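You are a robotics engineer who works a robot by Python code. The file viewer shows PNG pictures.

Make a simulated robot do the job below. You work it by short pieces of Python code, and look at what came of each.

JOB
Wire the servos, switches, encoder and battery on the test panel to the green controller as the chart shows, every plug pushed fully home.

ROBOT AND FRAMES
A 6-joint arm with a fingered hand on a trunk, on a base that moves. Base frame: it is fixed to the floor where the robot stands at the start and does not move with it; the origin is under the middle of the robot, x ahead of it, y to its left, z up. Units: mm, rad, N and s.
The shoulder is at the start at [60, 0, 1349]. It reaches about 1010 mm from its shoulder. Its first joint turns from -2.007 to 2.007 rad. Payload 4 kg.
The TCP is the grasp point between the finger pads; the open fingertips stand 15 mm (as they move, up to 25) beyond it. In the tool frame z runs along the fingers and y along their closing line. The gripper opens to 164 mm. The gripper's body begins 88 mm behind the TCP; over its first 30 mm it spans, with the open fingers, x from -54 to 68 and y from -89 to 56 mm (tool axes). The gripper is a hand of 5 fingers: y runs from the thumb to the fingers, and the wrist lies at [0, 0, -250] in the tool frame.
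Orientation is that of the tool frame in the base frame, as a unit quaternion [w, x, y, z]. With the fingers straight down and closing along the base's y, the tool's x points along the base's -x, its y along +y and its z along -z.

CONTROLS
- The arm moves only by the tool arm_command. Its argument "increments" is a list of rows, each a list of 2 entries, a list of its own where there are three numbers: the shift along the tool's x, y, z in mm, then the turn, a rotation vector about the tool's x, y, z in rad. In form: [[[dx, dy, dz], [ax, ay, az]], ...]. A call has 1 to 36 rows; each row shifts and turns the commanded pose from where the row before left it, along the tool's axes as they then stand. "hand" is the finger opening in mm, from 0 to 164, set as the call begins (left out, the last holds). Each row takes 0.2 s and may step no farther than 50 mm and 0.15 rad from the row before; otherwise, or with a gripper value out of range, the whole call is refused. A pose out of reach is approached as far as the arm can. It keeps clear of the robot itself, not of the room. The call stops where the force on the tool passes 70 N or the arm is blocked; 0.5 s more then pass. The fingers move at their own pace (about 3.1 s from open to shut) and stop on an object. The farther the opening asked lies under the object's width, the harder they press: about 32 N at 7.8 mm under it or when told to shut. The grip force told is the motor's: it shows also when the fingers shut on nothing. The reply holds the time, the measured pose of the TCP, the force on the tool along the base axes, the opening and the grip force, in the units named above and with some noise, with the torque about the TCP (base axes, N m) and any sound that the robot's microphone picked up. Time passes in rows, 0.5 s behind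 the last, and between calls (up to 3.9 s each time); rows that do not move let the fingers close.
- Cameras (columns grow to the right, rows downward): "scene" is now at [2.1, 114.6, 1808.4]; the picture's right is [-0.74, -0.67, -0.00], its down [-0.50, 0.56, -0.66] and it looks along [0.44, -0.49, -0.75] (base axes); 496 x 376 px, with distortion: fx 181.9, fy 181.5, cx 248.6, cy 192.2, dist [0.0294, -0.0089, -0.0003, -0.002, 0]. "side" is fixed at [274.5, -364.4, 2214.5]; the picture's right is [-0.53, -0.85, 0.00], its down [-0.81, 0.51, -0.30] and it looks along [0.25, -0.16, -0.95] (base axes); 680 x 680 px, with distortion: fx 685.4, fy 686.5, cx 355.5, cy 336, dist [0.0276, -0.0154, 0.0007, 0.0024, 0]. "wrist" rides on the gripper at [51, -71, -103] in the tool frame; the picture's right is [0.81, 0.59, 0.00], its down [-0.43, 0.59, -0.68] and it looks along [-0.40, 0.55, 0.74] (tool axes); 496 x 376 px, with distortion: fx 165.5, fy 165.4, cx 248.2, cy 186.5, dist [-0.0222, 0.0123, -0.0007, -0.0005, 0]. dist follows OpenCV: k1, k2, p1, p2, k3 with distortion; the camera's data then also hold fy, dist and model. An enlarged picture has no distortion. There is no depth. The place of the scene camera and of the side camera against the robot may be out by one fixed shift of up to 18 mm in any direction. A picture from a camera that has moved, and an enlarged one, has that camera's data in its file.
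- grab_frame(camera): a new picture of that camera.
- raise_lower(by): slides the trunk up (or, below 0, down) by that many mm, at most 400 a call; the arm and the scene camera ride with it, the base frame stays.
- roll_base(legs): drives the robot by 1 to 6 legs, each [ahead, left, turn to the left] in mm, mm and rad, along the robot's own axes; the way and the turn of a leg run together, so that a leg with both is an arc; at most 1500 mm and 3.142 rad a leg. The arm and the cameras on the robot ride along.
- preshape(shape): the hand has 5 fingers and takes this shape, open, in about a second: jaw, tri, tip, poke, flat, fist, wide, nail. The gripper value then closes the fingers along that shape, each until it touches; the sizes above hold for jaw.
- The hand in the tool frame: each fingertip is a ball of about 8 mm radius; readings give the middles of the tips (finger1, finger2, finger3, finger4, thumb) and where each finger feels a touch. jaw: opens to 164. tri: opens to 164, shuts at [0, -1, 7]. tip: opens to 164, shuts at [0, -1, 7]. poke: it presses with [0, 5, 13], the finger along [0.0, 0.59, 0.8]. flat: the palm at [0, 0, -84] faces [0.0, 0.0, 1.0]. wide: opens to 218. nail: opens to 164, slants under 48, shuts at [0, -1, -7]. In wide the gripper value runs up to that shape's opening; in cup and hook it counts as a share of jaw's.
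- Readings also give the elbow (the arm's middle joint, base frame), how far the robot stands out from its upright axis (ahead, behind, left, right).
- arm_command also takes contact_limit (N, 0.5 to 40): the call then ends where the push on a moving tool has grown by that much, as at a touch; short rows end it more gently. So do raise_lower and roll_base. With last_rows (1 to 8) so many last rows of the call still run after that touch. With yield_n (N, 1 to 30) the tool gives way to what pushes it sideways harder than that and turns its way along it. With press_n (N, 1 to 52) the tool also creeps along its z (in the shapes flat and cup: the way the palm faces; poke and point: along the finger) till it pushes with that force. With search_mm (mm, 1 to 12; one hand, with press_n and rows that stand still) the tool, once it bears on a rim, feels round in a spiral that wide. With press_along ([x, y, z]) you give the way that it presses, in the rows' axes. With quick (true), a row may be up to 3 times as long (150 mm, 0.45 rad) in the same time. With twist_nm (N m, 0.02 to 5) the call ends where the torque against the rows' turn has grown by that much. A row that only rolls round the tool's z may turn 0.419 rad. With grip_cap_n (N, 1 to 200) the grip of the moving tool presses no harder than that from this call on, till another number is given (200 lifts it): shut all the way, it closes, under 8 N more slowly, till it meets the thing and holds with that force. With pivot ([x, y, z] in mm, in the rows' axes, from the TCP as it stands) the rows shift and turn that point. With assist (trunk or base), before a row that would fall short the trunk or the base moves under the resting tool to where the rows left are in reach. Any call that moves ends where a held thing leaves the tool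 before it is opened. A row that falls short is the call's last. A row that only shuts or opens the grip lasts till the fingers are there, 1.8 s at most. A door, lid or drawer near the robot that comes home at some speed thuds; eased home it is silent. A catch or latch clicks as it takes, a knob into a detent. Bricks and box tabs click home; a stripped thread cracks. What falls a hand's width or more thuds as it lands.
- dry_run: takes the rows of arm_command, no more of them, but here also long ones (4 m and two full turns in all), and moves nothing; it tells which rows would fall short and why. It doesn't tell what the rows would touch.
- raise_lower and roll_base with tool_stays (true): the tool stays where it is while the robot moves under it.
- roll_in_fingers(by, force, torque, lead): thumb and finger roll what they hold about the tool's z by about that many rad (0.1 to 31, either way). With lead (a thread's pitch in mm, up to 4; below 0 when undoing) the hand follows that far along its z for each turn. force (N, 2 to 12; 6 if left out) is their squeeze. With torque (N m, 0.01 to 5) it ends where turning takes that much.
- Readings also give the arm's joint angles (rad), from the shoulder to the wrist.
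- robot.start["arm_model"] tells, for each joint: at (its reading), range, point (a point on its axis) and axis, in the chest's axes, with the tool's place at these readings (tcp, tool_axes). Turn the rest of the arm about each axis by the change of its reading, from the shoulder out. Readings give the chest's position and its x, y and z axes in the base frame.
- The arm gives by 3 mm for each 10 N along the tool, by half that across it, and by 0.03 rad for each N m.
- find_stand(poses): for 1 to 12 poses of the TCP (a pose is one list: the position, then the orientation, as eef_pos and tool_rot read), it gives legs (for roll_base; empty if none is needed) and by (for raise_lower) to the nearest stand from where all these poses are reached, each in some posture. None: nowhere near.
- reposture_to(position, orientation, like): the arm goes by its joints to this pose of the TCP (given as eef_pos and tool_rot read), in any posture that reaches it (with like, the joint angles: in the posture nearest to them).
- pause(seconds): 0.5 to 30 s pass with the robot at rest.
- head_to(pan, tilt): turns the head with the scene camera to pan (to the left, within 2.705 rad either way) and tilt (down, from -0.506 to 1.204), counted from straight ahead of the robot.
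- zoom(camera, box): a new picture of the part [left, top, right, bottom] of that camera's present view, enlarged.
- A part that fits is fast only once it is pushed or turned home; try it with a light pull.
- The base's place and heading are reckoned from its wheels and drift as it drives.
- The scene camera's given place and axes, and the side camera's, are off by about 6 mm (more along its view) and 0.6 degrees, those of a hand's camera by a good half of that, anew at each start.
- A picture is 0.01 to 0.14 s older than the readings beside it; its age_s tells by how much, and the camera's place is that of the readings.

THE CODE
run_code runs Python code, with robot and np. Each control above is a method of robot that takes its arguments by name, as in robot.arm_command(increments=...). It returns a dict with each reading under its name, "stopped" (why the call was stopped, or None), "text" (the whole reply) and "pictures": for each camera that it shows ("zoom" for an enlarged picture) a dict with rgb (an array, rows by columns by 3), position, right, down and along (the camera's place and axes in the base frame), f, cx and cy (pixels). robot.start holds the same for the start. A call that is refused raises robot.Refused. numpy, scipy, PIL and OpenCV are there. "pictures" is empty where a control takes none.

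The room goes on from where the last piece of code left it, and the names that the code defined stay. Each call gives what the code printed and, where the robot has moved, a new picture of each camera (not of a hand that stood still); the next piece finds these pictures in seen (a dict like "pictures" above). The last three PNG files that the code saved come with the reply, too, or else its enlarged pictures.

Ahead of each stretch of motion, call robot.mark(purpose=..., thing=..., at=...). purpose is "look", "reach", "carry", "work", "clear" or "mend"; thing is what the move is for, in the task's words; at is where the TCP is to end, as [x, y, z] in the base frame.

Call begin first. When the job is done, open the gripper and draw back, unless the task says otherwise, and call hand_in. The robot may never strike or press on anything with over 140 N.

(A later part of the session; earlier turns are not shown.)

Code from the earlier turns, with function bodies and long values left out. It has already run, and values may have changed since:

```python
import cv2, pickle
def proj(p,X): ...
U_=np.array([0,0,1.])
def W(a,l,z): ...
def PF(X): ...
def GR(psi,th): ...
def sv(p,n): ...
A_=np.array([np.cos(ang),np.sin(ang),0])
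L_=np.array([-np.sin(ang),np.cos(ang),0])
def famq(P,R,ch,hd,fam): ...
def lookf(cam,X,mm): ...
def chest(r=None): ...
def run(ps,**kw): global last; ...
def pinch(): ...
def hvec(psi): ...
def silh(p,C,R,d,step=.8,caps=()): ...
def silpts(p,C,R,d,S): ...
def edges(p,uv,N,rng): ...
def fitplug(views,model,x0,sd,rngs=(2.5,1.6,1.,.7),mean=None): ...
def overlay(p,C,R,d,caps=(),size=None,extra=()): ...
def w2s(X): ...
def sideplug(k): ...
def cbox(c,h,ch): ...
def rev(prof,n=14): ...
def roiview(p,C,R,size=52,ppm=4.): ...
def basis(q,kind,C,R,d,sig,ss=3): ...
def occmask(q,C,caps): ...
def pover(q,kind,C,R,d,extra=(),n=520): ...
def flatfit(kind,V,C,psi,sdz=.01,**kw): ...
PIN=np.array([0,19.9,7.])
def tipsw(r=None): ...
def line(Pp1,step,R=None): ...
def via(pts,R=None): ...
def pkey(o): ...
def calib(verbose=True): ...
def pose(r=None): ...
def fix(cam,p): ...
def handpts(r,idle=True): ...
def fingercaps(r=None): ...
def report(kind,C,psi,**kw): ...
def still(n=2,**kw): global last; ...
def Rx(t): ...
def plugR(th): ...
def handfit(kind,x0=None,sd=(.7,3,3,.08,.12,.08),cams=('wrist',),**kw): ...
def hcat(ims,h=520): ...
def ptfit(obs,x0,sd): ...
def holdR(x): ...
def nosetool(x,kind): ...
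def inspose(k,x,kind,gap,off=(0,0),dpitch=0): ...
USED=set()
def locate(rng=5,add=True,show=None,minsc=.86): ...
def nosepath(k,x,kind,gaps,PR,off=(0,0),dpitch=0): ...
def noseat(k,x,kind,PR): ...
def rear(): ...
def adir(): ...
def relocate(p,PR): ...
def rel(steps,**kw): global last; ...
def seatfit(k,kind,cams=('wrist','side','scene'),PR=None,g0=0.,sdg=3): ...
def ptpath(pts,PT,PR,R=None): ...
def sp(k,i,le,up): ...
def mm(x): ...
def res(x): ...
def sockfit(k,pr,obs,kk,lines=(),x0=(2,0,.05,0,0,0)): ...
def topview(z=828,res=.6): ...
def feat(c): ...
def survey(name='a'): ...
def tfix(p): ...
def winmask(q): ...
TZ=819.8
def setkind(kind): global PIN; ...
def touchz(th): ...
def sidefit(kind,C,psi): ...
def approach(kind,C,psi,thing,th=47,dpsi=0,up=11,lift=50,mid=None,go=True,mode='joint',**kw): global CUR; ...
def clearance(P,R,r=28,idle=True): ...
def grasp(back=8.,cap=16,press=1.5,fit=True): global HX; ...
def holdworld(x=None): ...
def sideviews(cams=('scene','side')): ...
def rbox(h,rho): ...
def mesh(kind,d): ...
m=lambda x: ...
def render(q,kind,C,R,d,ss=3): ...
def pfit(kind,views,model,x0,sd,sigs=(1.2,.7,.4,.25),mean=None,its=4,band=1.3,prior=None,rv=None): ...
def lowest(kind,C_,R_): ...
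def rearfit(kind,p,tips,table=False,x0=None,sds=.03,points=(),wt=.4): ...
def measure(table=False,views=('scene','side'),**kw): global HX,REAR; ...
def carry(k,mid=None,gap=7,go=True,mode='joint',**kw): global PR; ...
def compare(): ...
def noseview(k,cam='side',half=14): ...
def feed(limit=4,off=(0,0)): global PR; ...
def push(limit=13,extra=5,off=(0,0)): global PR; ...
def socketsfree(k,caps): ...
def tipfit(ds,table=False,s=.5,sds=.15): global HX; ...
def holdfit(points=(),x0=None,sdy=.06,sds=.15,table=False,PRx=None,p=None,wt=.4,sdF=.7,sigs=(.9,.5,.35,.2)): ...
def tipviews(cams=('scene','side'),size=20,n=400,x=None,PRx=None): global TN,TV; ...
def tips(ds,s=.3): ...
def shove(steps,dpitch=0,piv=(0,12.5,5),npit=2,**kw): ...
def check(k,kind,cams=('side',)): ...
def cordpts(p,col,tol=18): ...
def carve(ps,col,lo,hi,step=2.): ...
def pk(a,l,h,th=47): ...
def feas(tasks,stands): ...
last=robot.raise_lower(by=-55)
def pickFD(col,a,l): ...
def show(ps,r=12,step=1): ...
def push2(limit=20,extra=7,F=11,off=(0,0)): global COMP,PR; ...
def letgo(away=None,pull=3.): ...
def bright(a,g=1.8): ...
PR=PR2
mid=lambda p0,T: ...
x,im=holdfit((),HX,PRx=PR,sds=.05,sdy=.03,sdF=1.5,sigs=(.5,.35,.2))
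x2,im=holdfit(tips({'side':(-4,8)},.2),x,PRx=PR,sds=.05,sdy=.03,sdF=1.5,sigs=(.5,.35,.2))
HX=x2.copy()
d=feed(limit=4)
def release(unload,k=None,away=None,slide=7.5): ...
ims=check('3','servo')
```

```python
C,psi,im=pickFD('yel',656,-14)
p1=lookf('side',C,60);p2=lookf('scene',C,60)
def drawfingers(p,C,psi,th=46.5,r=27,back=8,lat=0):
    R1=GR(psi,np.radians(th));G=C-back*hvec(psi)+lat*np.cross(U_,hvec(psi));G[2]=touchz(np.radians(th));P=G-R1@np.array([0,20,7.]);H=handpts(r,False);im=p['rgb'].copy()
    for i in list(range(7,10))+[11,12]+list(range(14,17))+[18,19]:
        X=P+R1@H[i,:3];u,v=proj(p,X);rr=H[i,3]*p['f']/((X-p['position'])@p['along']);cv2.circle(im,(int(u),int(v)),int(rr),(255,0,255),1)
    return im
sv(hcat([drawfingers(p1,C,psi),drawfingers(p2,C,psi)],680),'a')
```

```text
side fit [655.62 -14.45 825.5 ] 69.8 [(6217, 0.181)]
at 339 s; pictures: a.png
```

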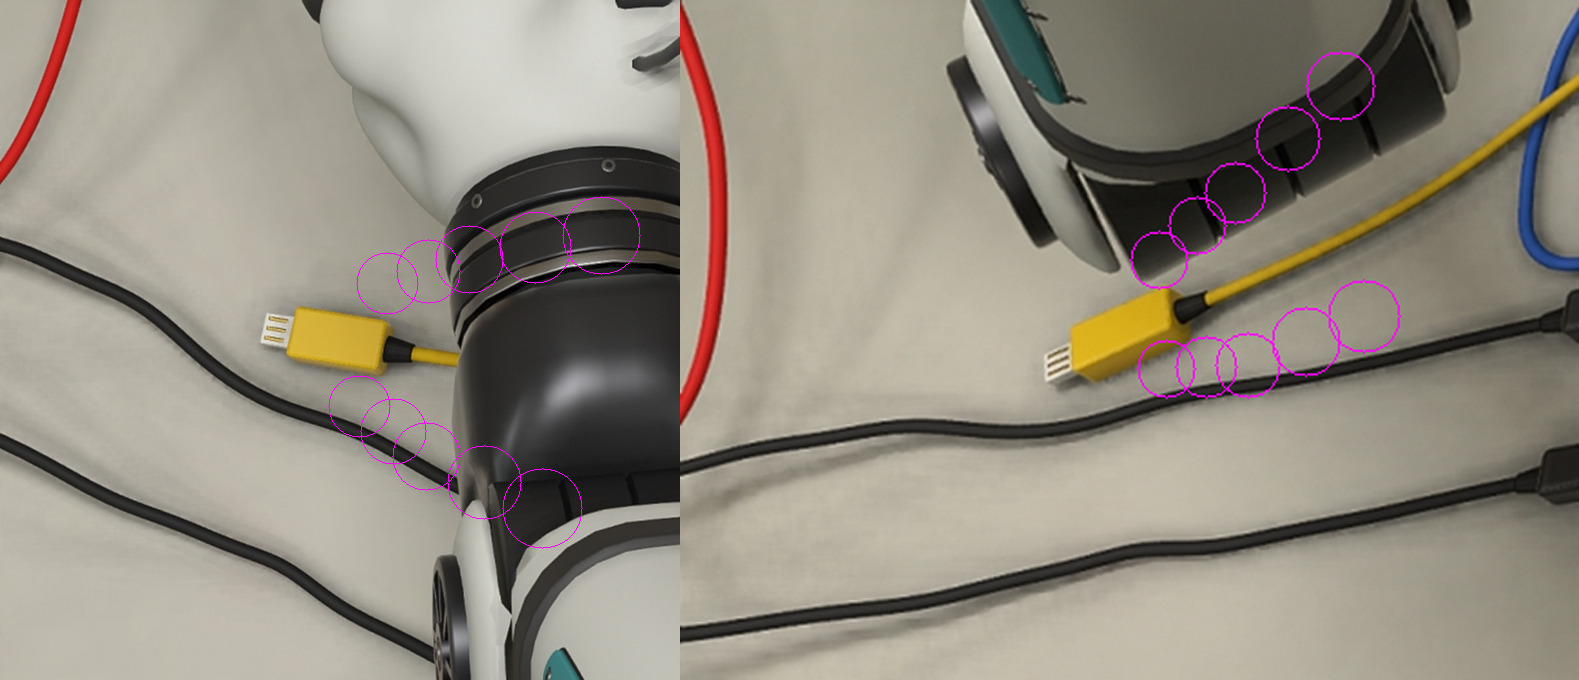

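```python
def grasp(back=8.,cap=18,press=1.5,fit=False,entry=None):
    C,psi,R1=CUR['C'],CUR['psi'],CUR['R']
    G=C-back*hvec(psi);G[2]=touchz(CUR['th'])-press;h=pinch()[2]-G[2]
    if entry is None: pts=[(G+h*.62*U_,6),(G+h*.22*U_,6),(G,4)]
    else:
        E=G+entry[0]*hvec(psi)+entry[1]*np.cross(U_,hvec(psi));pts=[(E+h*.62*U_,8),(E+h*.25*U_,6),(E+1.2*U_,4),((E+G)/2+.7*U_,4),(G,4)]
    run(via(pts,R1))
    still(3,hand=0,grip_cap_n=cap);print('pinch height',pinch()[2]-TZ)
ps=approach('servo',C,psi,'yellow servo lead, second plug',th=46,mid=[W(720,-75,975),W(650,-45,930)],go=False);show(ps,27,3)
ps=approach('servo',C,psi,'yellow servo lead, second plug',th=46,mid=[W(720,-75,975),W(650,-45,930)],go=True)
```

```text
plan: 17 rows, margin 0.13 (end 0.44), max dq 0.04, table 10.6 (mid 36.2), panel 75.9, pitch -13..23, q end [-0.28  0.57  0.    2.12  1.71  0.62  0.64]
every row is in reach
[779. -97. 954.] [112.  80.] head 1 pitch -1 roll -1 [-0.51  0.5   0.    2.19  0.62 -0.87  2.85]
[747. -84. 959.] [119. 105.] head 6 pitch -12 roll -11 [-0.54  0.37  0.    2.21  0.79 -0.61  2.49]
[716. -71. 952.] [116. 129.] head 17 pitch -26 roll -15 [-0.51  0.28  0.    2.19  1.01 -0.27  2.02]
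[689. -58. 935.] [103. 141.] head 36 pitch -35 roll -10 [-0.42  0.28  0.    2.17  1.24  0.09  1.53]
[666. -43. 905.] [ 75. 148.] head 60 pitch -32 roll -3 [-0.31  0.37  0.    2.15  1.47  0.45  1.03]
[653. -24. 847.] [ 17. 149.] head 69 pitch -27 roll 0 [-0.28  0.55  0.    2.13  1.69  0.62  0.66]
plan: 17 rows, margin 0.13 (end 0.44), max dq 0.04, table 10.6 (mid 36.2), panel 75.9, pitch -13..23, q end [-0.28  0.57  0.    2.12  1.71  0.62  0.64]
every row is in reach
t 342.5 stop None tcp [656.21 -14.28 860.45] F [-0.42 -0.59  0.5 ] open 37.3 ff 0.1 q [-0.283, 0.567, 0.0, 2.117, 1.707, 0.623, 0.648]
    torque: [-0.01, -0.03, 0.0]
    fingertips: [[26.0, -7.7, 6.9], [15.8, 22.6, 5.5], [-16.3, 21.0, 6.2], [-25.6, -9.3, 7.2], [0.0, -27.0, 6.1]]
plug [655.93 -14.18 825.5 ] 69.9 [(6181, 0.201)]
f2 [-11.72 -16.17  14.92] f3 [-10.11  15.94  15.48] pinch [-8.81 -0.36 15.73]
at 342 s; pictures: scene, wrist, side, a.png
```

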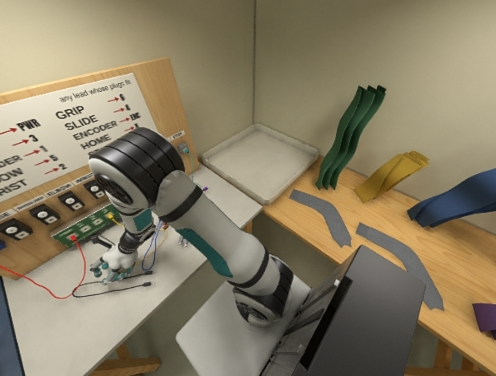

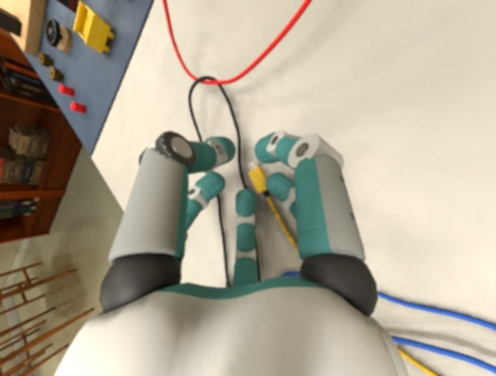

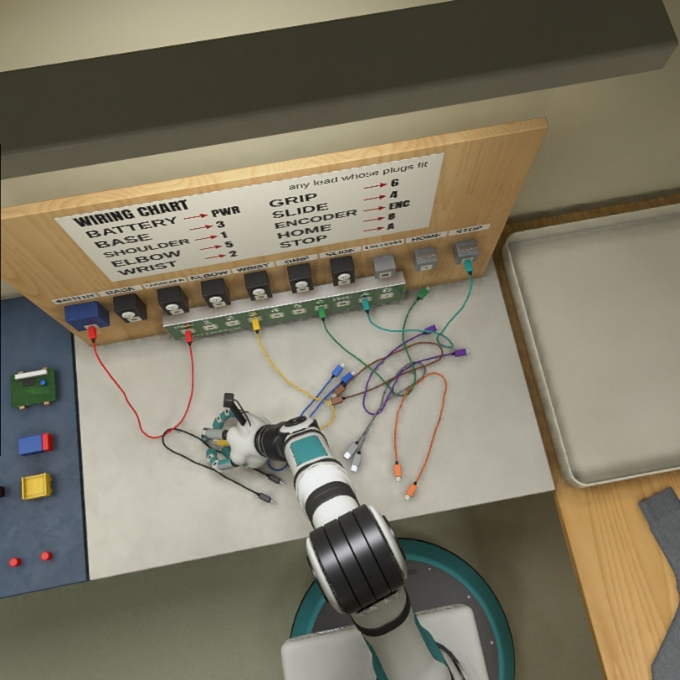

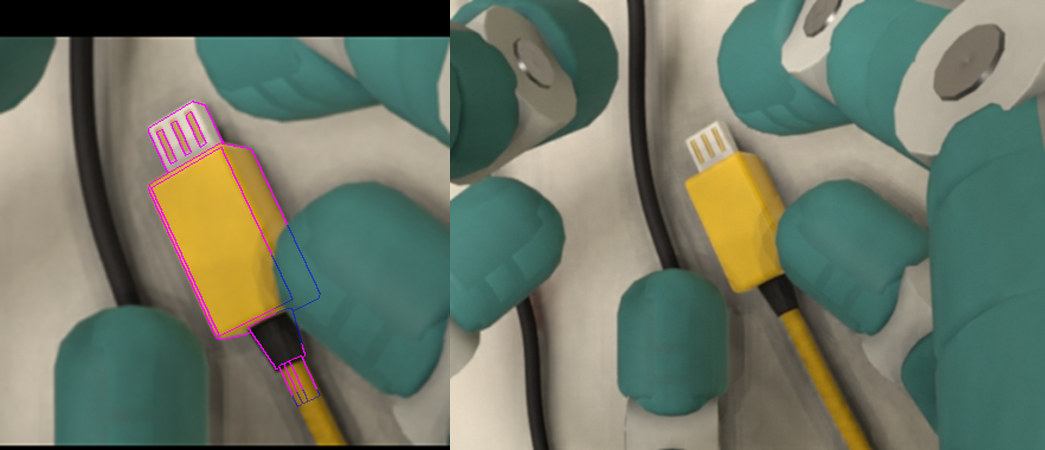

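```python
ims=[]
def ring(p,k,im,proud,up,r,col):
    X=np.array([sp(k,-proud,r*np.cos(t),up+r*np.sin(t)) for t in np.linspace(0,2*np.pi,50)]);cv2.polylines(im,[np.round(proj(p,X)*8).astype(np.int32)],False,col,1,cv2.LINE_AA,3)
HP={}
for cam,k in (('side','BASE'),('side','SLIDE'),('scene','BASE'),('scene','SLIDE')):
    p=lookf(cam,sp(k,-3,0,22),26);q=roiview(p,sp(k,-3,0,22)+3*U_,np.stack([-U_,L_,A_],1),size=50,ppm=9.6);HP[(cam,k)]=q;im=q['rgb'].copy();ring(q,k,im,5,34,11,(255,0,255));ims.append(im)
sv(hcat(ims,480),'a')
```

```text
at 342 s; pictures: a.png
```

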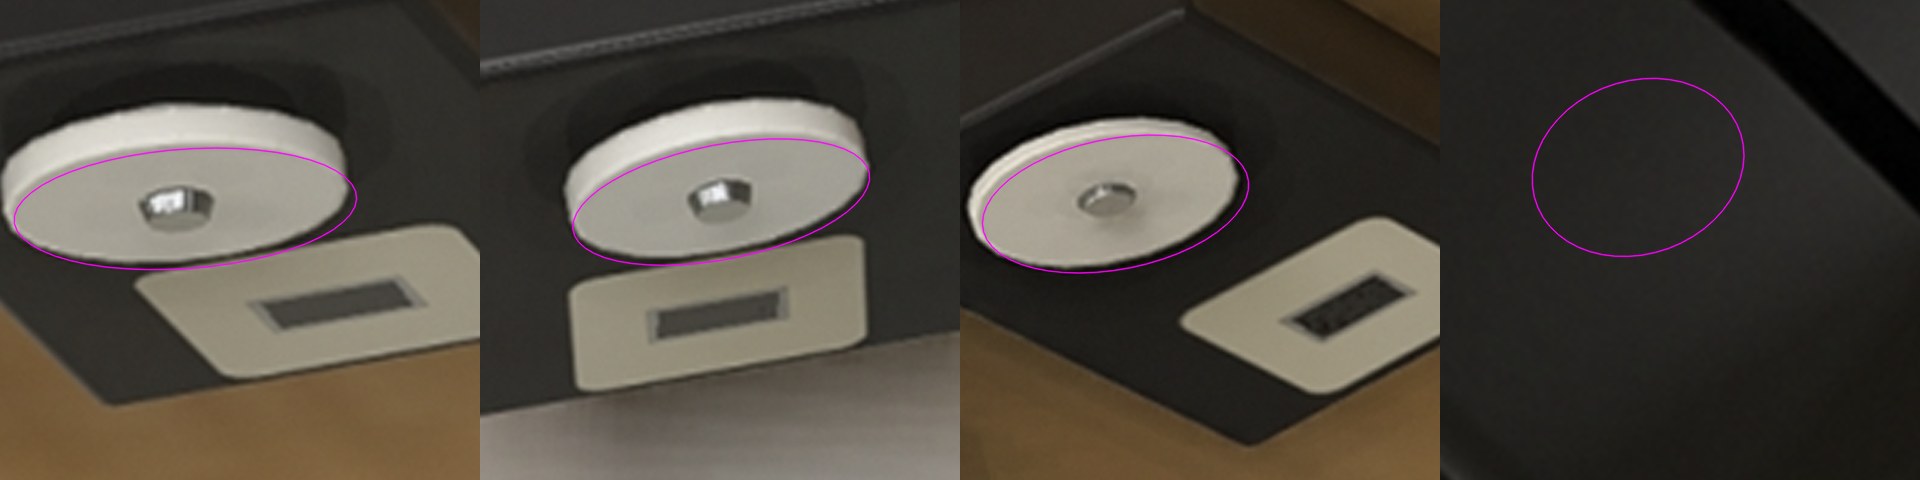

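```python
grasp(back=9.2,cap=18,press=1.5,entry=(-6,-1.5))
measure(True,views=None)
sv(hcat(tipviews(),380),'b')
```

```text
t 344.1 stop None tcp [655.31 -15.19 848.01] F [ 0.28 -2.68  5.3 ] open 37.1 ff 0.0 q [-0.283, 0.597, 0.0, 2.112, 1.735, 0.625, 0.62]
    torque: [-0.08, 0.18, 0.04]
    fingertips: [[26.0, -7.7, 6.9], [15.0, 20.3, 6.0], [-15.4, 19.8, 6.0], [-25.6, -9.3, 7.2], [0.0, -27.0, 6.1]]
    touch: [-, [15.4, 28.2, 11.2], [-15.5, 27.8, 12.0], -, -]
t 346.7 stop None tcp [655.26 -13.1  847.33] F [-0.29  1.6   3.6 ] open 0.0 ff 12.6 q [-0.283, 0.599, 0.0, 2.114, 1.749, 0.63, 0.606]
    mean force: [0.18, -0.09, 1.84]
    torque: [0.06, -0.05, 0.01]
    fingertips: [[7.3, 3.4, 9.7], [11.7, 13.8, 5.7], [-11.9, 14.3, 6.0], [-6.8, 3.1, 10.6], [-0.5, -4.9, 8.9]]
    touch: [-, [6.6, 12.3, 6.7], [-7.6, 11.5, 5.6], -, -]
pinch height 8.275756119044217
hold [ 0.08 16.27 10.61] roll,slant,yaw [ 0.4  64.01  0.03] nose [ 0.06  7.5  28.59] priors [-0.67  0.03 -0.87] [(2547, 0.319)]
scene model tip at [188.99 206.13] per mm up [-6.71 -3.65] left [ 0.19 11.11] ahead [-10.51   6.63]
side model tip at [189.11 198.16] per mm up [-2.4  -1.84] left [-2.8  11.79] ahead [-10.38  -1.34]
at 347 s; pictures: scene, wrist, side, a.png, b.png
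```

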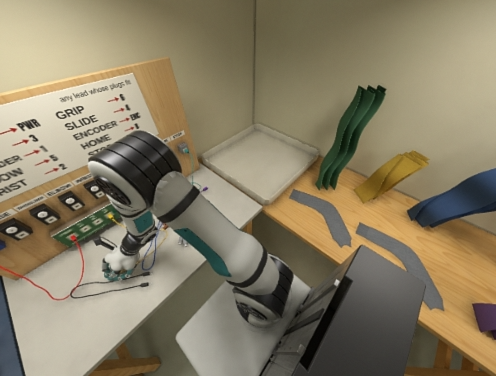

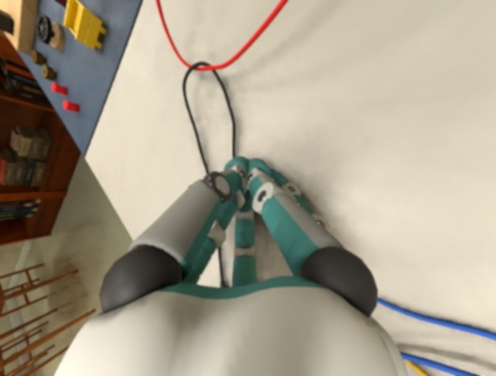

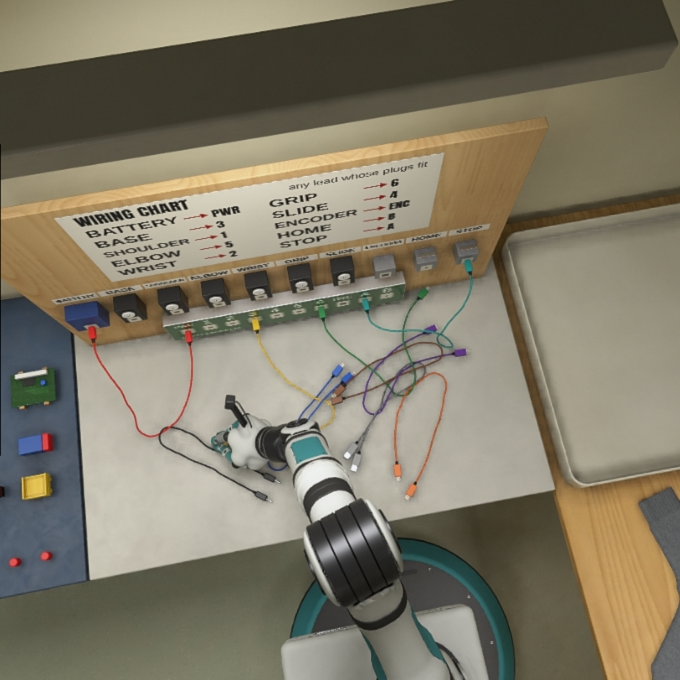

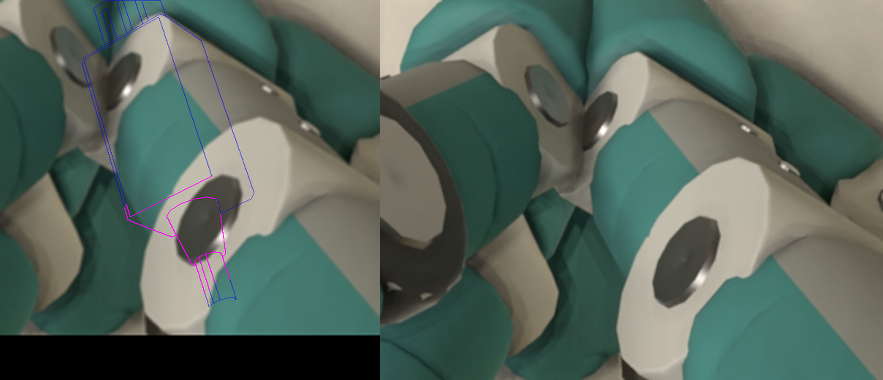

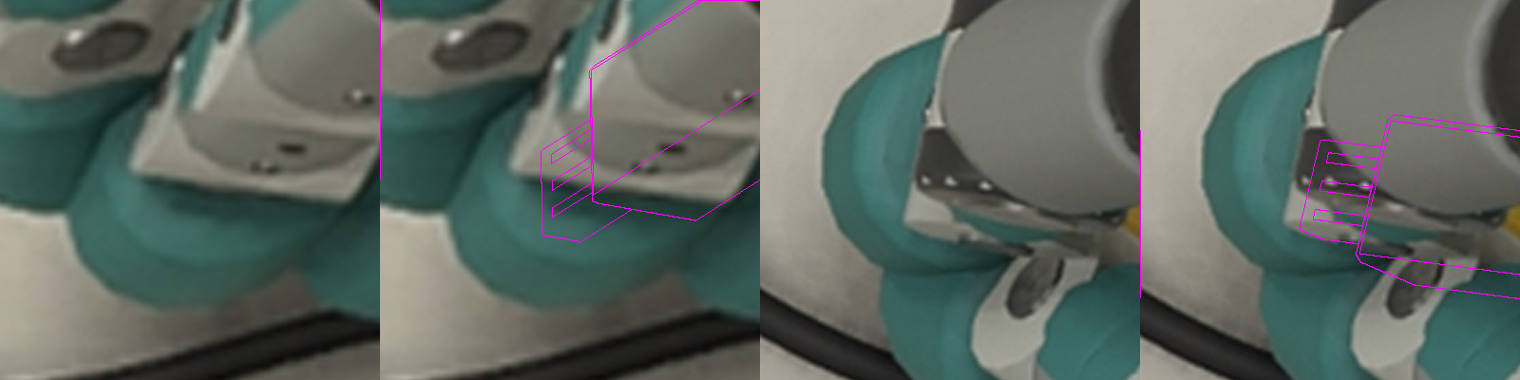

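```python
robot.mark(purpose='mend',thing=CUR['thing'],at=pose()[0].tolist())
still(4,hand=5,grip_cap_n=17)
sv(hcat([rear(),lookf('scene',pinch(),25),lookf('side',pinch(),25)],450),'a')
```

```text
t 348.6 stop None tcp [655.12 -13.76 846.6 ] F [0.91 0.14 0.  ] open 6.3 ff 0.1 q [-0.283, 0.6, 0.0, 2.114, 1.749, 0.628, 0.607]
    mean force: [0.1, 0.12, 1.03]
    torque: [0.02, 0.0, 0.01]
    fingertips: [[10.9, -4.3, 7.1], [10.9, 8.7, 8.1], [-12.4, 8.3, 8.0], [-11.1, -3.9, 6.9], [0.6, -11.7, 6.9]]
    touch: [-, [6.4, 7.8, 7.8], [-6.9, 8.4, 8.4], -, -]
at 349 s; pictures: scene, wrist, side, a.png
```

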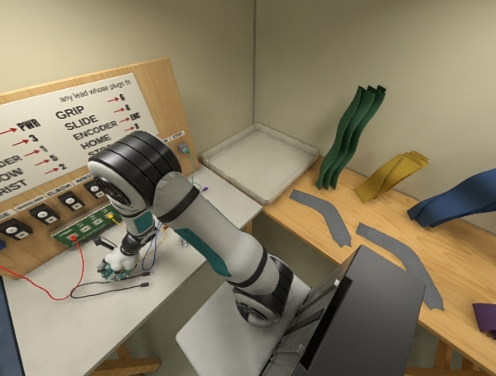

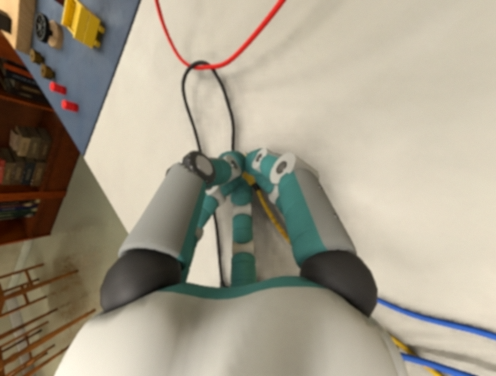

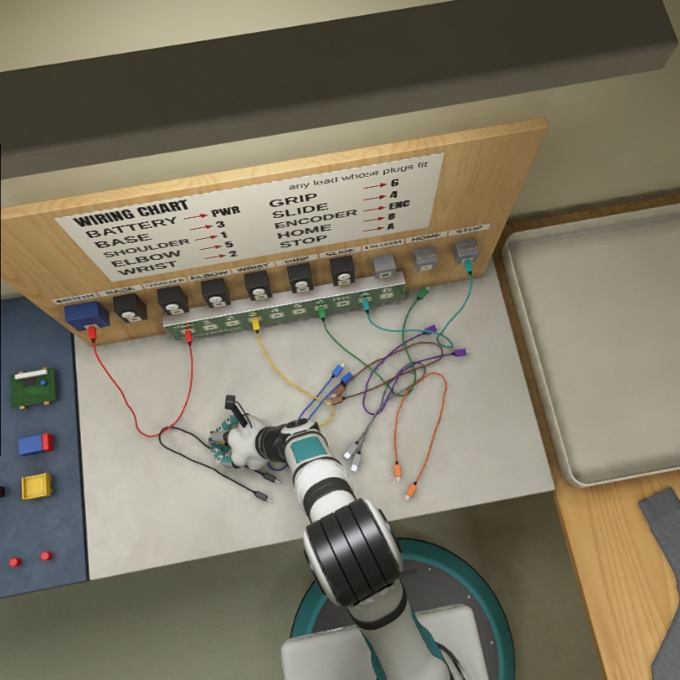

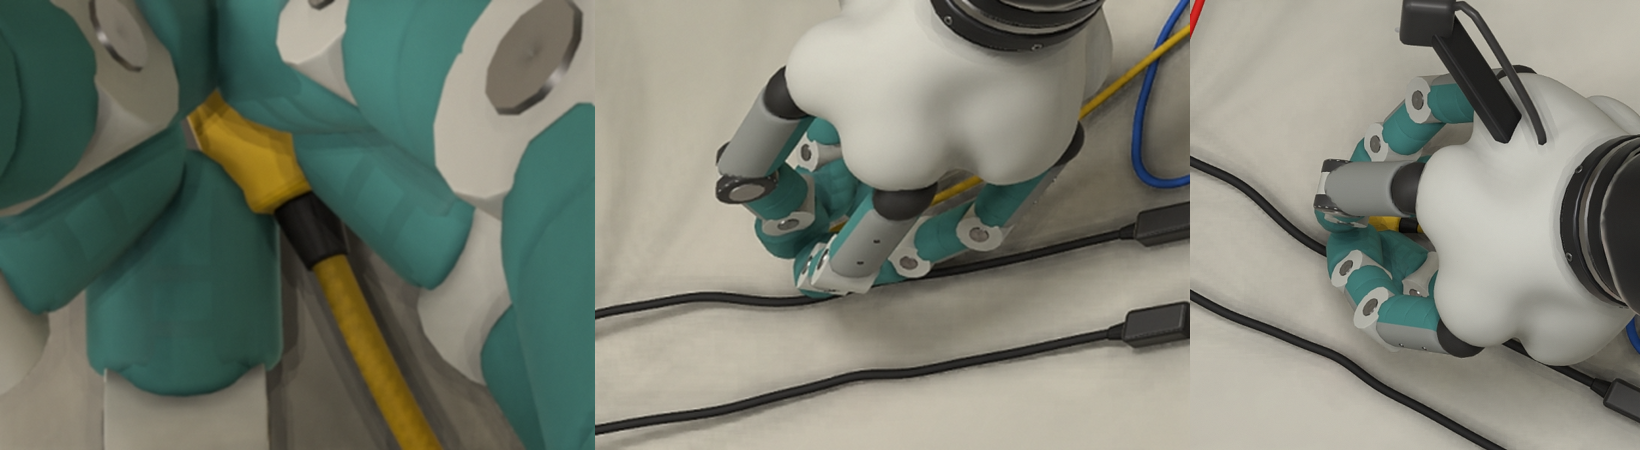

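```python
still(3,hand=0,grip_cap_n=15);print('pinch height',pinch()[2]-TZ)
measure(True,views=None)
sv(hcat(tipviews(),380),'b')
```

```text
t 349.7 stop None tcp [655.12 -13.76 846.6 ] F [-0.06 -0.67 -0.5 ] open 0.7 ff 14.9 q [-0.283, 0.6, 0.0, 2.114, 1.749, 0.628, 0.606]
    mean force: [-0.01, 0.07, -0.14]
    torque: [-0.01, 0.02, 0.01]
    fingertips: [[7.1, -0.7, 5.8], [10.9, 8.7, 7.8], [-10.3, 7.5, 7.8], [-5.1, 0.0, 6.9], [-0.2, -8.3, 6.5]]
pinch height 7.574025222531304
hold [ 0.42 13.7  11.81] roll,slant,yaw [ 0.4  64.93  0.34] nose [ 0.3   5.22 29.93] priors [ 0.3   0.77 -0.59] [(2513, 0.319)]
scene model tip at [189.09 206.28] per mm up [-6.8  -3.68] left [ 0.24 11.2 ] ahead [-10.41   6.78]
side model tip at [189.17 198.25] per mm up [-2.43 -1.86] left [-2.76 11.86] ahead [-10.33  -1.25]
at 350 s; pictures: scene, wrist, side, a.png, b.png
```

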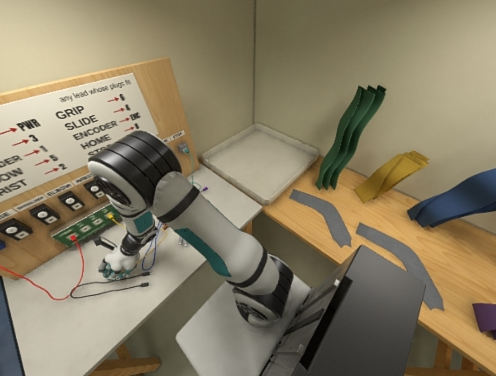

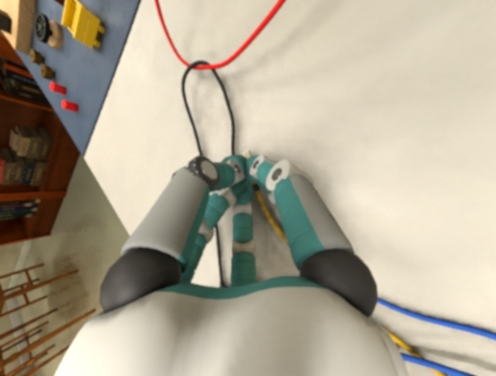

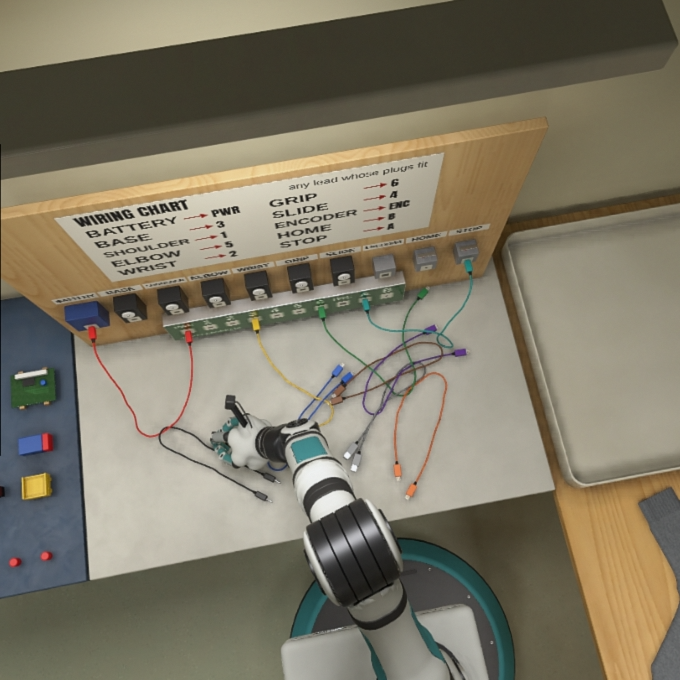

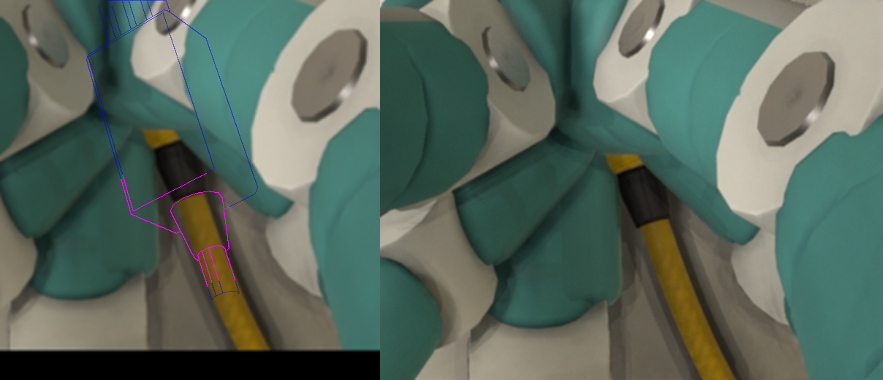

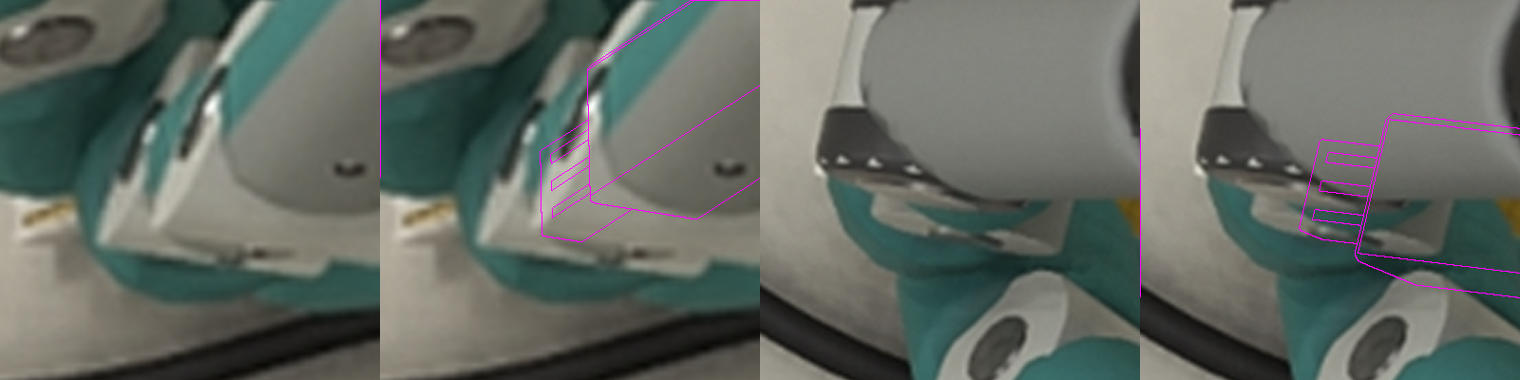

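```python
rel([(0,0,1),(0,0,2),(0,0,3),(0,0,3),(0,0,3),(0,0,1)],hand=38)
C0=CUR['C']+9*hvec(CUR['psi'])
c,p_,im=report('servo',C0,CUR['psi'],sigs=(2,1.2,.7,.4,.25));CUR.update(C=c,psi=p_)
sv(hcat([im,lookf('wrist',c,45)],450),'a')
```

```text
t 351.9 stop None tcp [656.1  -14.62 859.6 ] F [-0.9  0.4 -0.7] open 36.9 ff 0.0 q [-0.283, 0.567, 0.0, 2.119, 1.709, 0.623, 0.653]
    torque: [0.01, 0.02, 0.0]
    fingertips: [[26.3, -7.8, 5.7], [15.0, 21.4, 6.6], [-16.3, 22.1, 6.7], [-26.2, -8.4, 7.3], [0.8, -27.7, 7.0]]
plug [657.69  -8.64 825.5 ] 71.8 [(6096, 0.193)]
f2 [-16.84 -14.9   14.07] f3 [-16.04  16.39  13.57] pinch [-14.97   0.04  14.87]
at 352 s; pictures: scene, wrist, side, a.png
```

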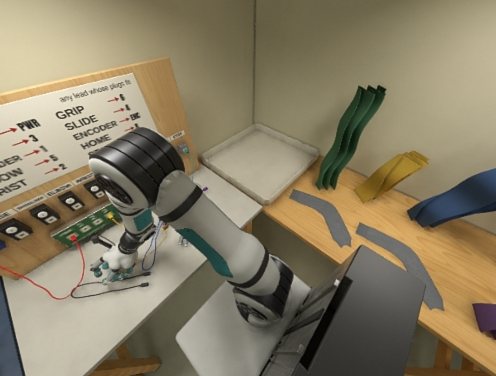

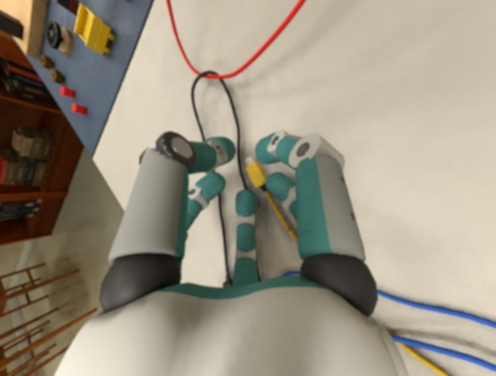

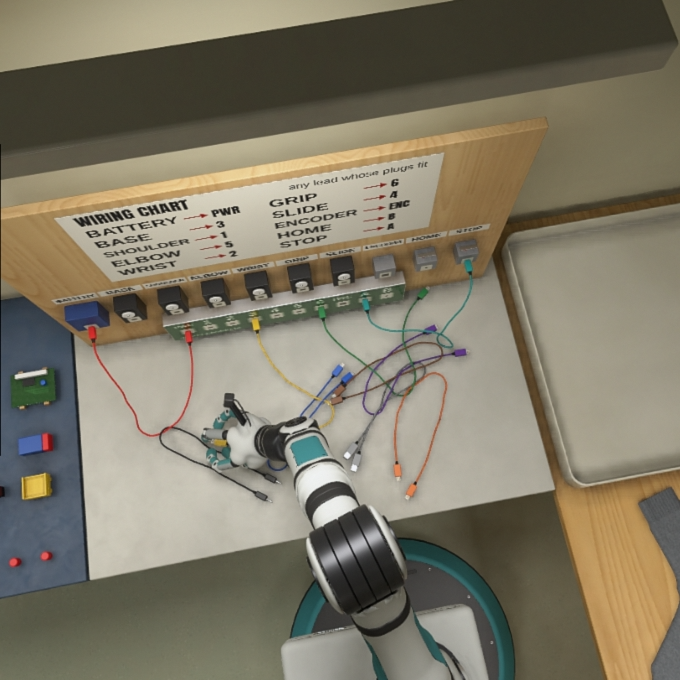

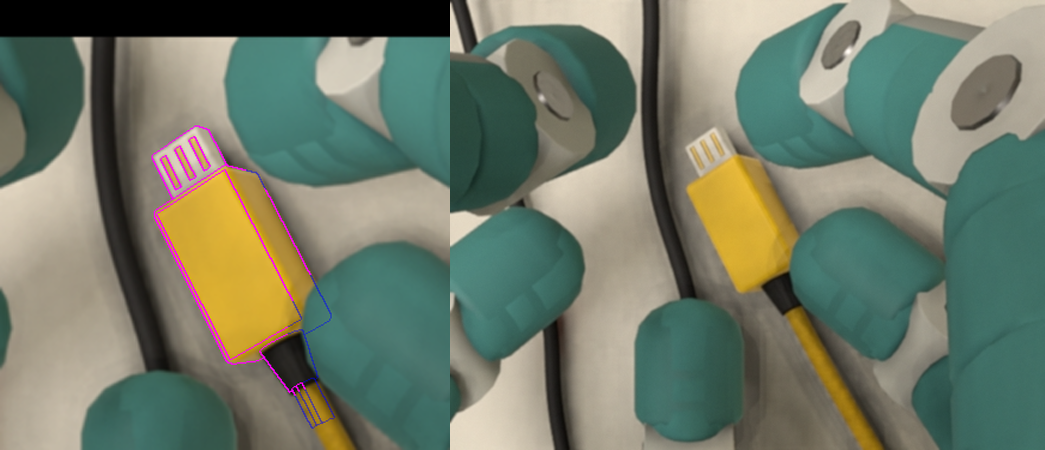

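```python
def grasp(back=8.,cap=15,press=1.2,entry=None):
    C,psi,R1=CUR['C'],CUR['psi'],CUR['R']
    G=C-back*hvec(psi);G[2]=touchz(CUR['th'])-press;h=pinch()[2]-G[2]
    if entry is None: pts=[(G+h*.62*U_,6),(G+h*.22*U_,6),(G,4)]
    else:
        E=G+entry[0]*hvec(psi)+entry[1]*np.cross(U_,hvec(psi));u=(press+1.)*U_
        pts=[(E+h*.62*U_,8),(E+h*.3*U_,6),(E+u,4),((E+G)/2+u,5),(G+u*.8,5),(G,4)]
    run(via(pts,R1))
    still(3,hand=0,grip_cap_n=cap);print('pinch height',pinch()[2]-TZ)
robot.mark(purpose='reach',thing=CUR['thing'],at=(pose()[0]-12*U_).tolist())
grasp(back=8.3,cap=15,press=1.2,entry=(-7,-1.))
measure(True,views=None)
sv(hcat(tipviews(),380),'b')
```

```text
t 353.6 stop None tcp [657.8   -8.04 848.42] F [-1.39 -0.85  2.2 ] open 37.4 ff 0.0 q [-0.293, 0.604, 0.0, 2.094, 1.723, 0.623, 0.637]
    torque: [0.01, 0.09, 0.03]
    fingertips: [[26.3, -7.8, 5.7], [14.9, 20.6, 5.9], [-16.3, 21.0, 6.6], [-26.2, -8.4, 7.3], [0.8, -27.7, 7.0]]
    touch: [-, [15.2, 28.0, 11.2], -, -, -]
t 356.1 stop None tcp [658.27  -8.08 847.93] F [-0.15  1.23  2.  ] open 0.1 ff 14.5 q [-0.293, 0.604, 0.0, 2.094, 1.73, 0.627, 0.63]
    mean force: [-0.14, 0.13, 0.96]
    torque: [0.06, -0.02, -0.02]
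    fingertips: [[7.7, 3.7, 9.8], [12.5, 13.1, 5.3], [-12.6, 14.0, 4.6], [-6.5, 4.2, 10.1], [-0.1, -1.5, 8.1]]
    touch: [-, [7.7, 11.2, 5.3], [-7.9, 11.8, 5.9], -, -]
pinch height 8.920632622217113
hold [ 0.18 14.81 14.14] roll,slant,yaw [ 0.53 59.45  0.15] nose [ 0.13  4.64 31.36] priors [-0.78  0.33 -1.1 ] [(2027, 0.658)]
scene model tip at [188.64 205.85] per mm up [-6.59 -3.47] left [ 0.19 10.66] ahead [-10.86   6.35]
side model tip at [188.92 198.14] per mm up [-2.43 -1.83] left [-2.66 11.56] ahead [-10.58  -1.36]
at 356 s; pictures: scene, wrist, side, a.png, b.png
```

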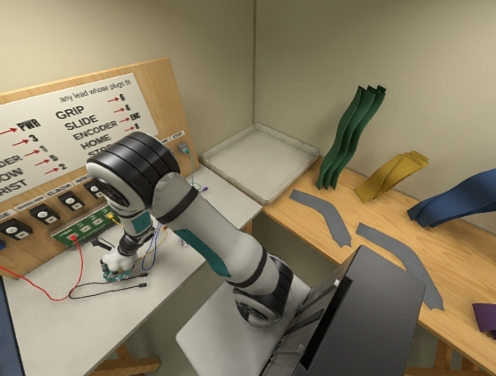

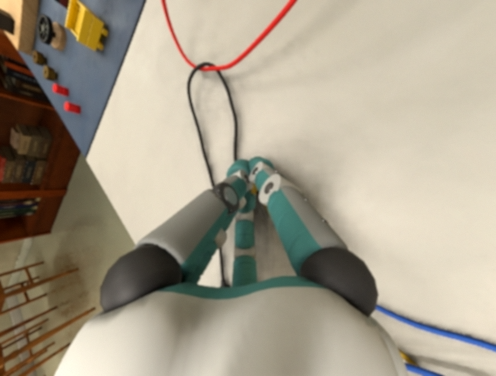

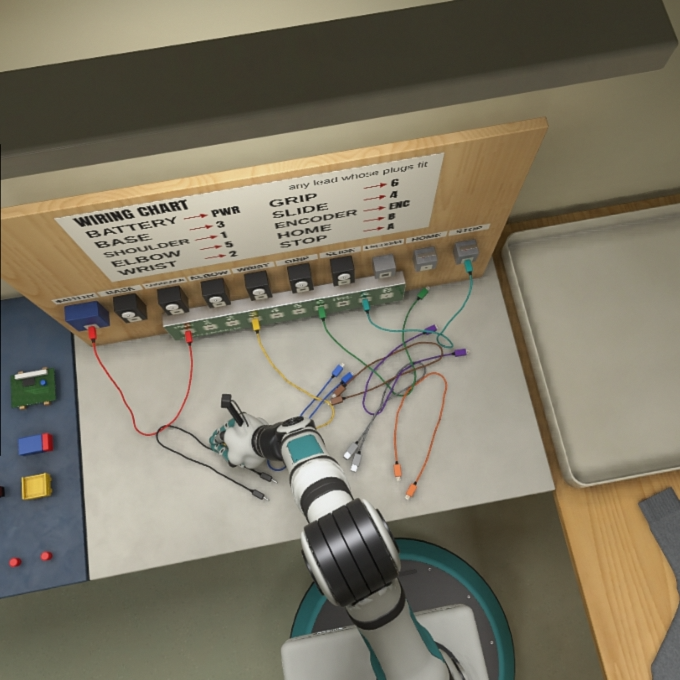

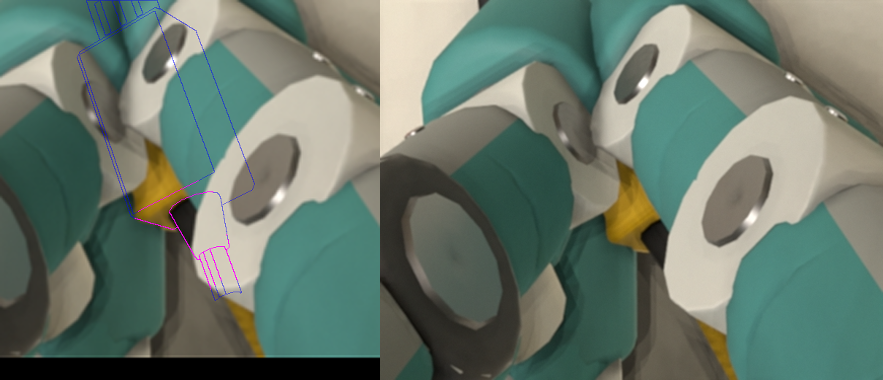

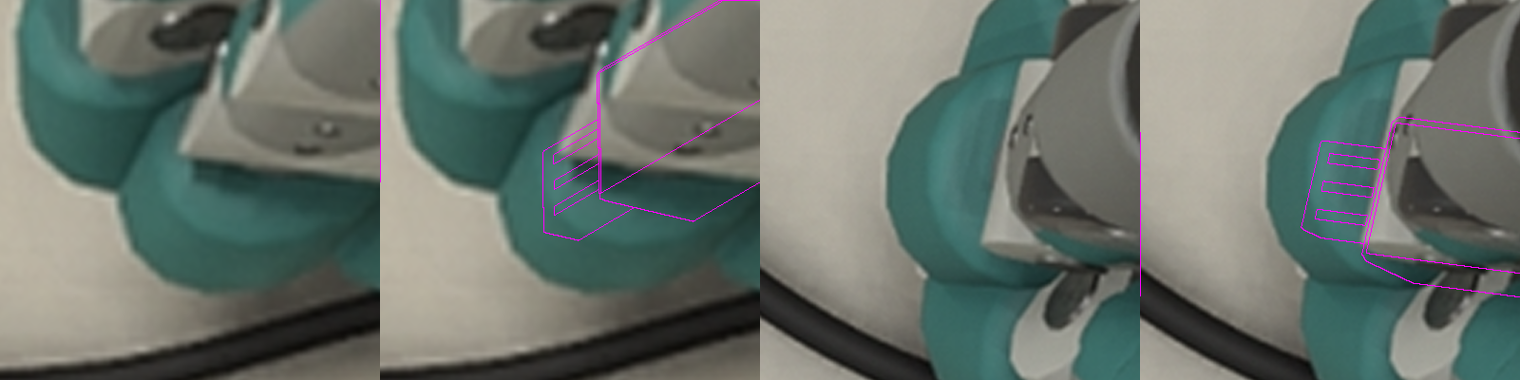

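```python
robot.mark(purpose='mend',thing=CUR['thing'],at=pose()[0].tolist())
rel([(0,0,.5),(0,0,.5),(0,0,0),(0,0,0),(0,0,0)],hand=38)
c,p_,im=report('servo',CUR['C'],CUR['psi'],sigs=(2,1.2,.7,.4,.25));CUR.update(C=c,psi=p_)
sv(hcat([im,lookf('wrist',c,45)],450),'a')
```

```text
t 358.2 stop None tcp [657.53  -7.69 848.91] F [0.7  1.23 3.5 ] open 38.4 ff 0.0 q [-0.293, 0.6, 0.0, 2.096, 1.724, 0.623, 0.637]
    mean force: [1.08, 0.53, 3.28]
    torque: [-0.01, 0.09, -0.02]
    fingertips: [[25.4, -9.1, 7.3], [16.0, 21.5, 8.0], [-15.8, 21.8, 5.9], [-26.0, -9.6, 6.5], [0.1, -27.8, 6.9]]
    touch: [-, [16.7, 30.2, 12.5], [-15.9, 30.4, 12.6], -, -]
plug [656.76  -7.71 825.51] 77.5 [(6732, 0.169)]
f2 [-11.03 -15.32   2.33] f3 [-8.59 16.43  3.72] pinch [-8.59  0.49  4.21]
at 358 s; pictures: scene, wrist, side, a.png
```

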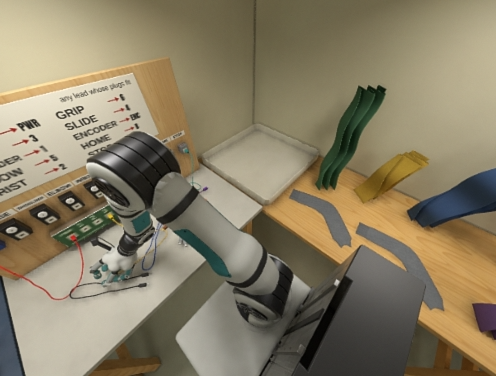

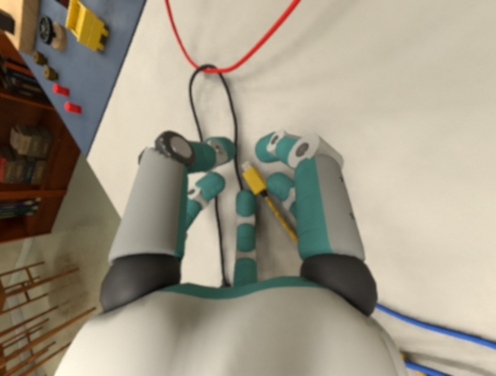

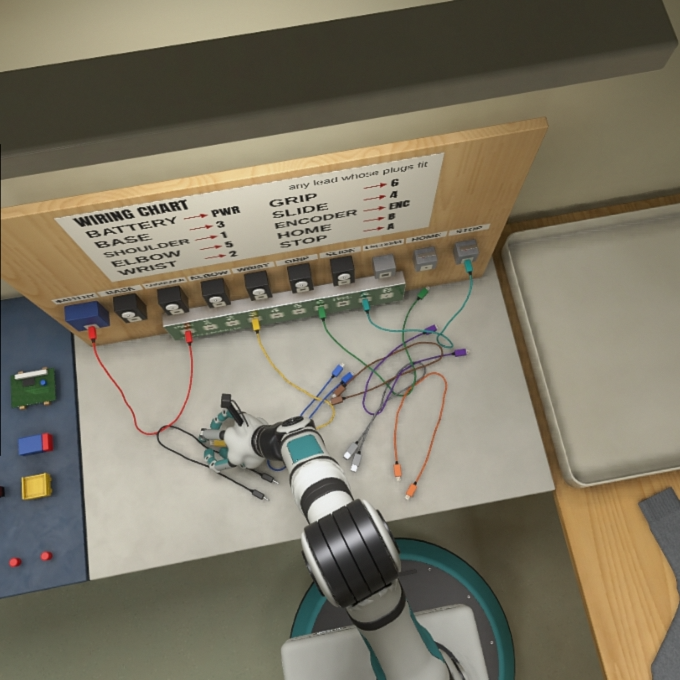

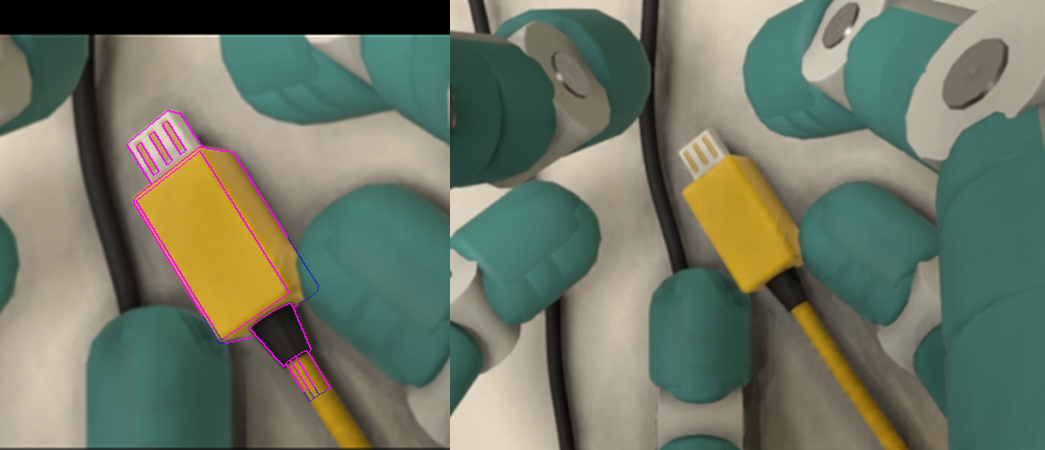

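```python
def shut(cap=16,lifts=(0,.8,1.4,1.0)):
    rel([(0,0,z) for z in lifts],hand=0,grip_cap_n=cap);print('pinch height',pinch()[2]-TZ)
def grasp(back=8.,cap=16,press=1.2,entry=None,lifts=(0,.8,1.4,1.0)):
    C,psi,R1=CUR['C'],CUR['psi'],CUR['R']
    G=C-back*hvec(psi);G[2]=touchz(CUR['th'])-press;h=pinch()[2]-G[2]
    if entry is None: pts=[(G+h*.62*U_,6),(G+h*.22*U_,6),(G,4)]
    else:
        E=G+entry[0]*hvec(psi)+entry[1]*np.cross(U_,hvec(psi));u=(press+1.)*U_
        pts=[(E+h*.62*U_,8),(E+h*.3*U_,6),(E+u,4),((E+G)/2+u,5),(G+u*.8,5),(G,4)]
    run(via(pts,R1));shut(cap,lifts)
C,psi=CUR['C'],CUR['psi'];th=np.radians(46.5);R1=GR(psi-np.radians(1),th);G=C-7.8*hvec(psi);G[2]=pinch()[2]
Rm=GR(psi-np.radians(4.5),th);pm=(pinch()+G)/2
run([(pm+1.5*U_-Rm@PIN,Rm),(G+1.5*U_-R1@PIN,R1),(G-R1@PIN,R1)])
shut(16)
measure(False,views=None)
sv(hcat(tipviews(),380),'b')
```

```text
t 359.4 stop None tcp [657.07  -6.84 849.37] F [-0.12  0.6   2.9 ] open 37.9 ff 0.1 q [-0.271, 0.628, 0.0, 2.049, 1.592, 0.684, 0.661]
    torque: [0.03, 0.06, -0.01]
    fingertips: [[25.4, -9.1, 7.3], [16.0, 21.5, 8.0], [-15.8, 21.8, 5.9], [-26.0, -9.6, 6.5], [0.1, -27.8, 6.9]]
    touch: [-, [16.1, 29.2, 12.8], [-15.6, 30.4, 10.4], -, -]
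t 362.0 stop None tcp [656.96  -5.99 851.58] F [ 0.6   0.12 -0.3 ] open 5.4 ff 16.3 q [-0.271, 0.621, 0.0, 2.049, 1.58, 0.686, 0.67]
    torque: [0.04, -0.03, -0.04]
    fingertips: [[5.0, 3.1, 7.5], [11.3, 13.2, 4.2], [-13.0, 11.7, 4.7], [-7.2, 2.2, 5.8], [-0.6, -6.1, 6.3]]
    touch: [-, [7.4, 9.8, 4.9], [-9.0, 10.0, 3.6], -, -]
pinch height 12.484783139344131
hold [-0.3  15.17 12.43] roll,slant,yaw [-0.41 73.93 -0.38] nose [-0.17  9.63 31.65] priors [ 0.37 -0.56] [(2440, 0.589)]
scene model tip at [190.03 208.22] per mm up [-7.58 -3.96] left [ 2.   11.66] ahead [-9.46  8.71]
side model tip at [189.6  199.71] per mm up [-2.6  -1.92] left [-1.45 12.59] ahead [-9.89  0.21]
at 362 s; pictures: scene, wrist, side, a.png, b.png
```

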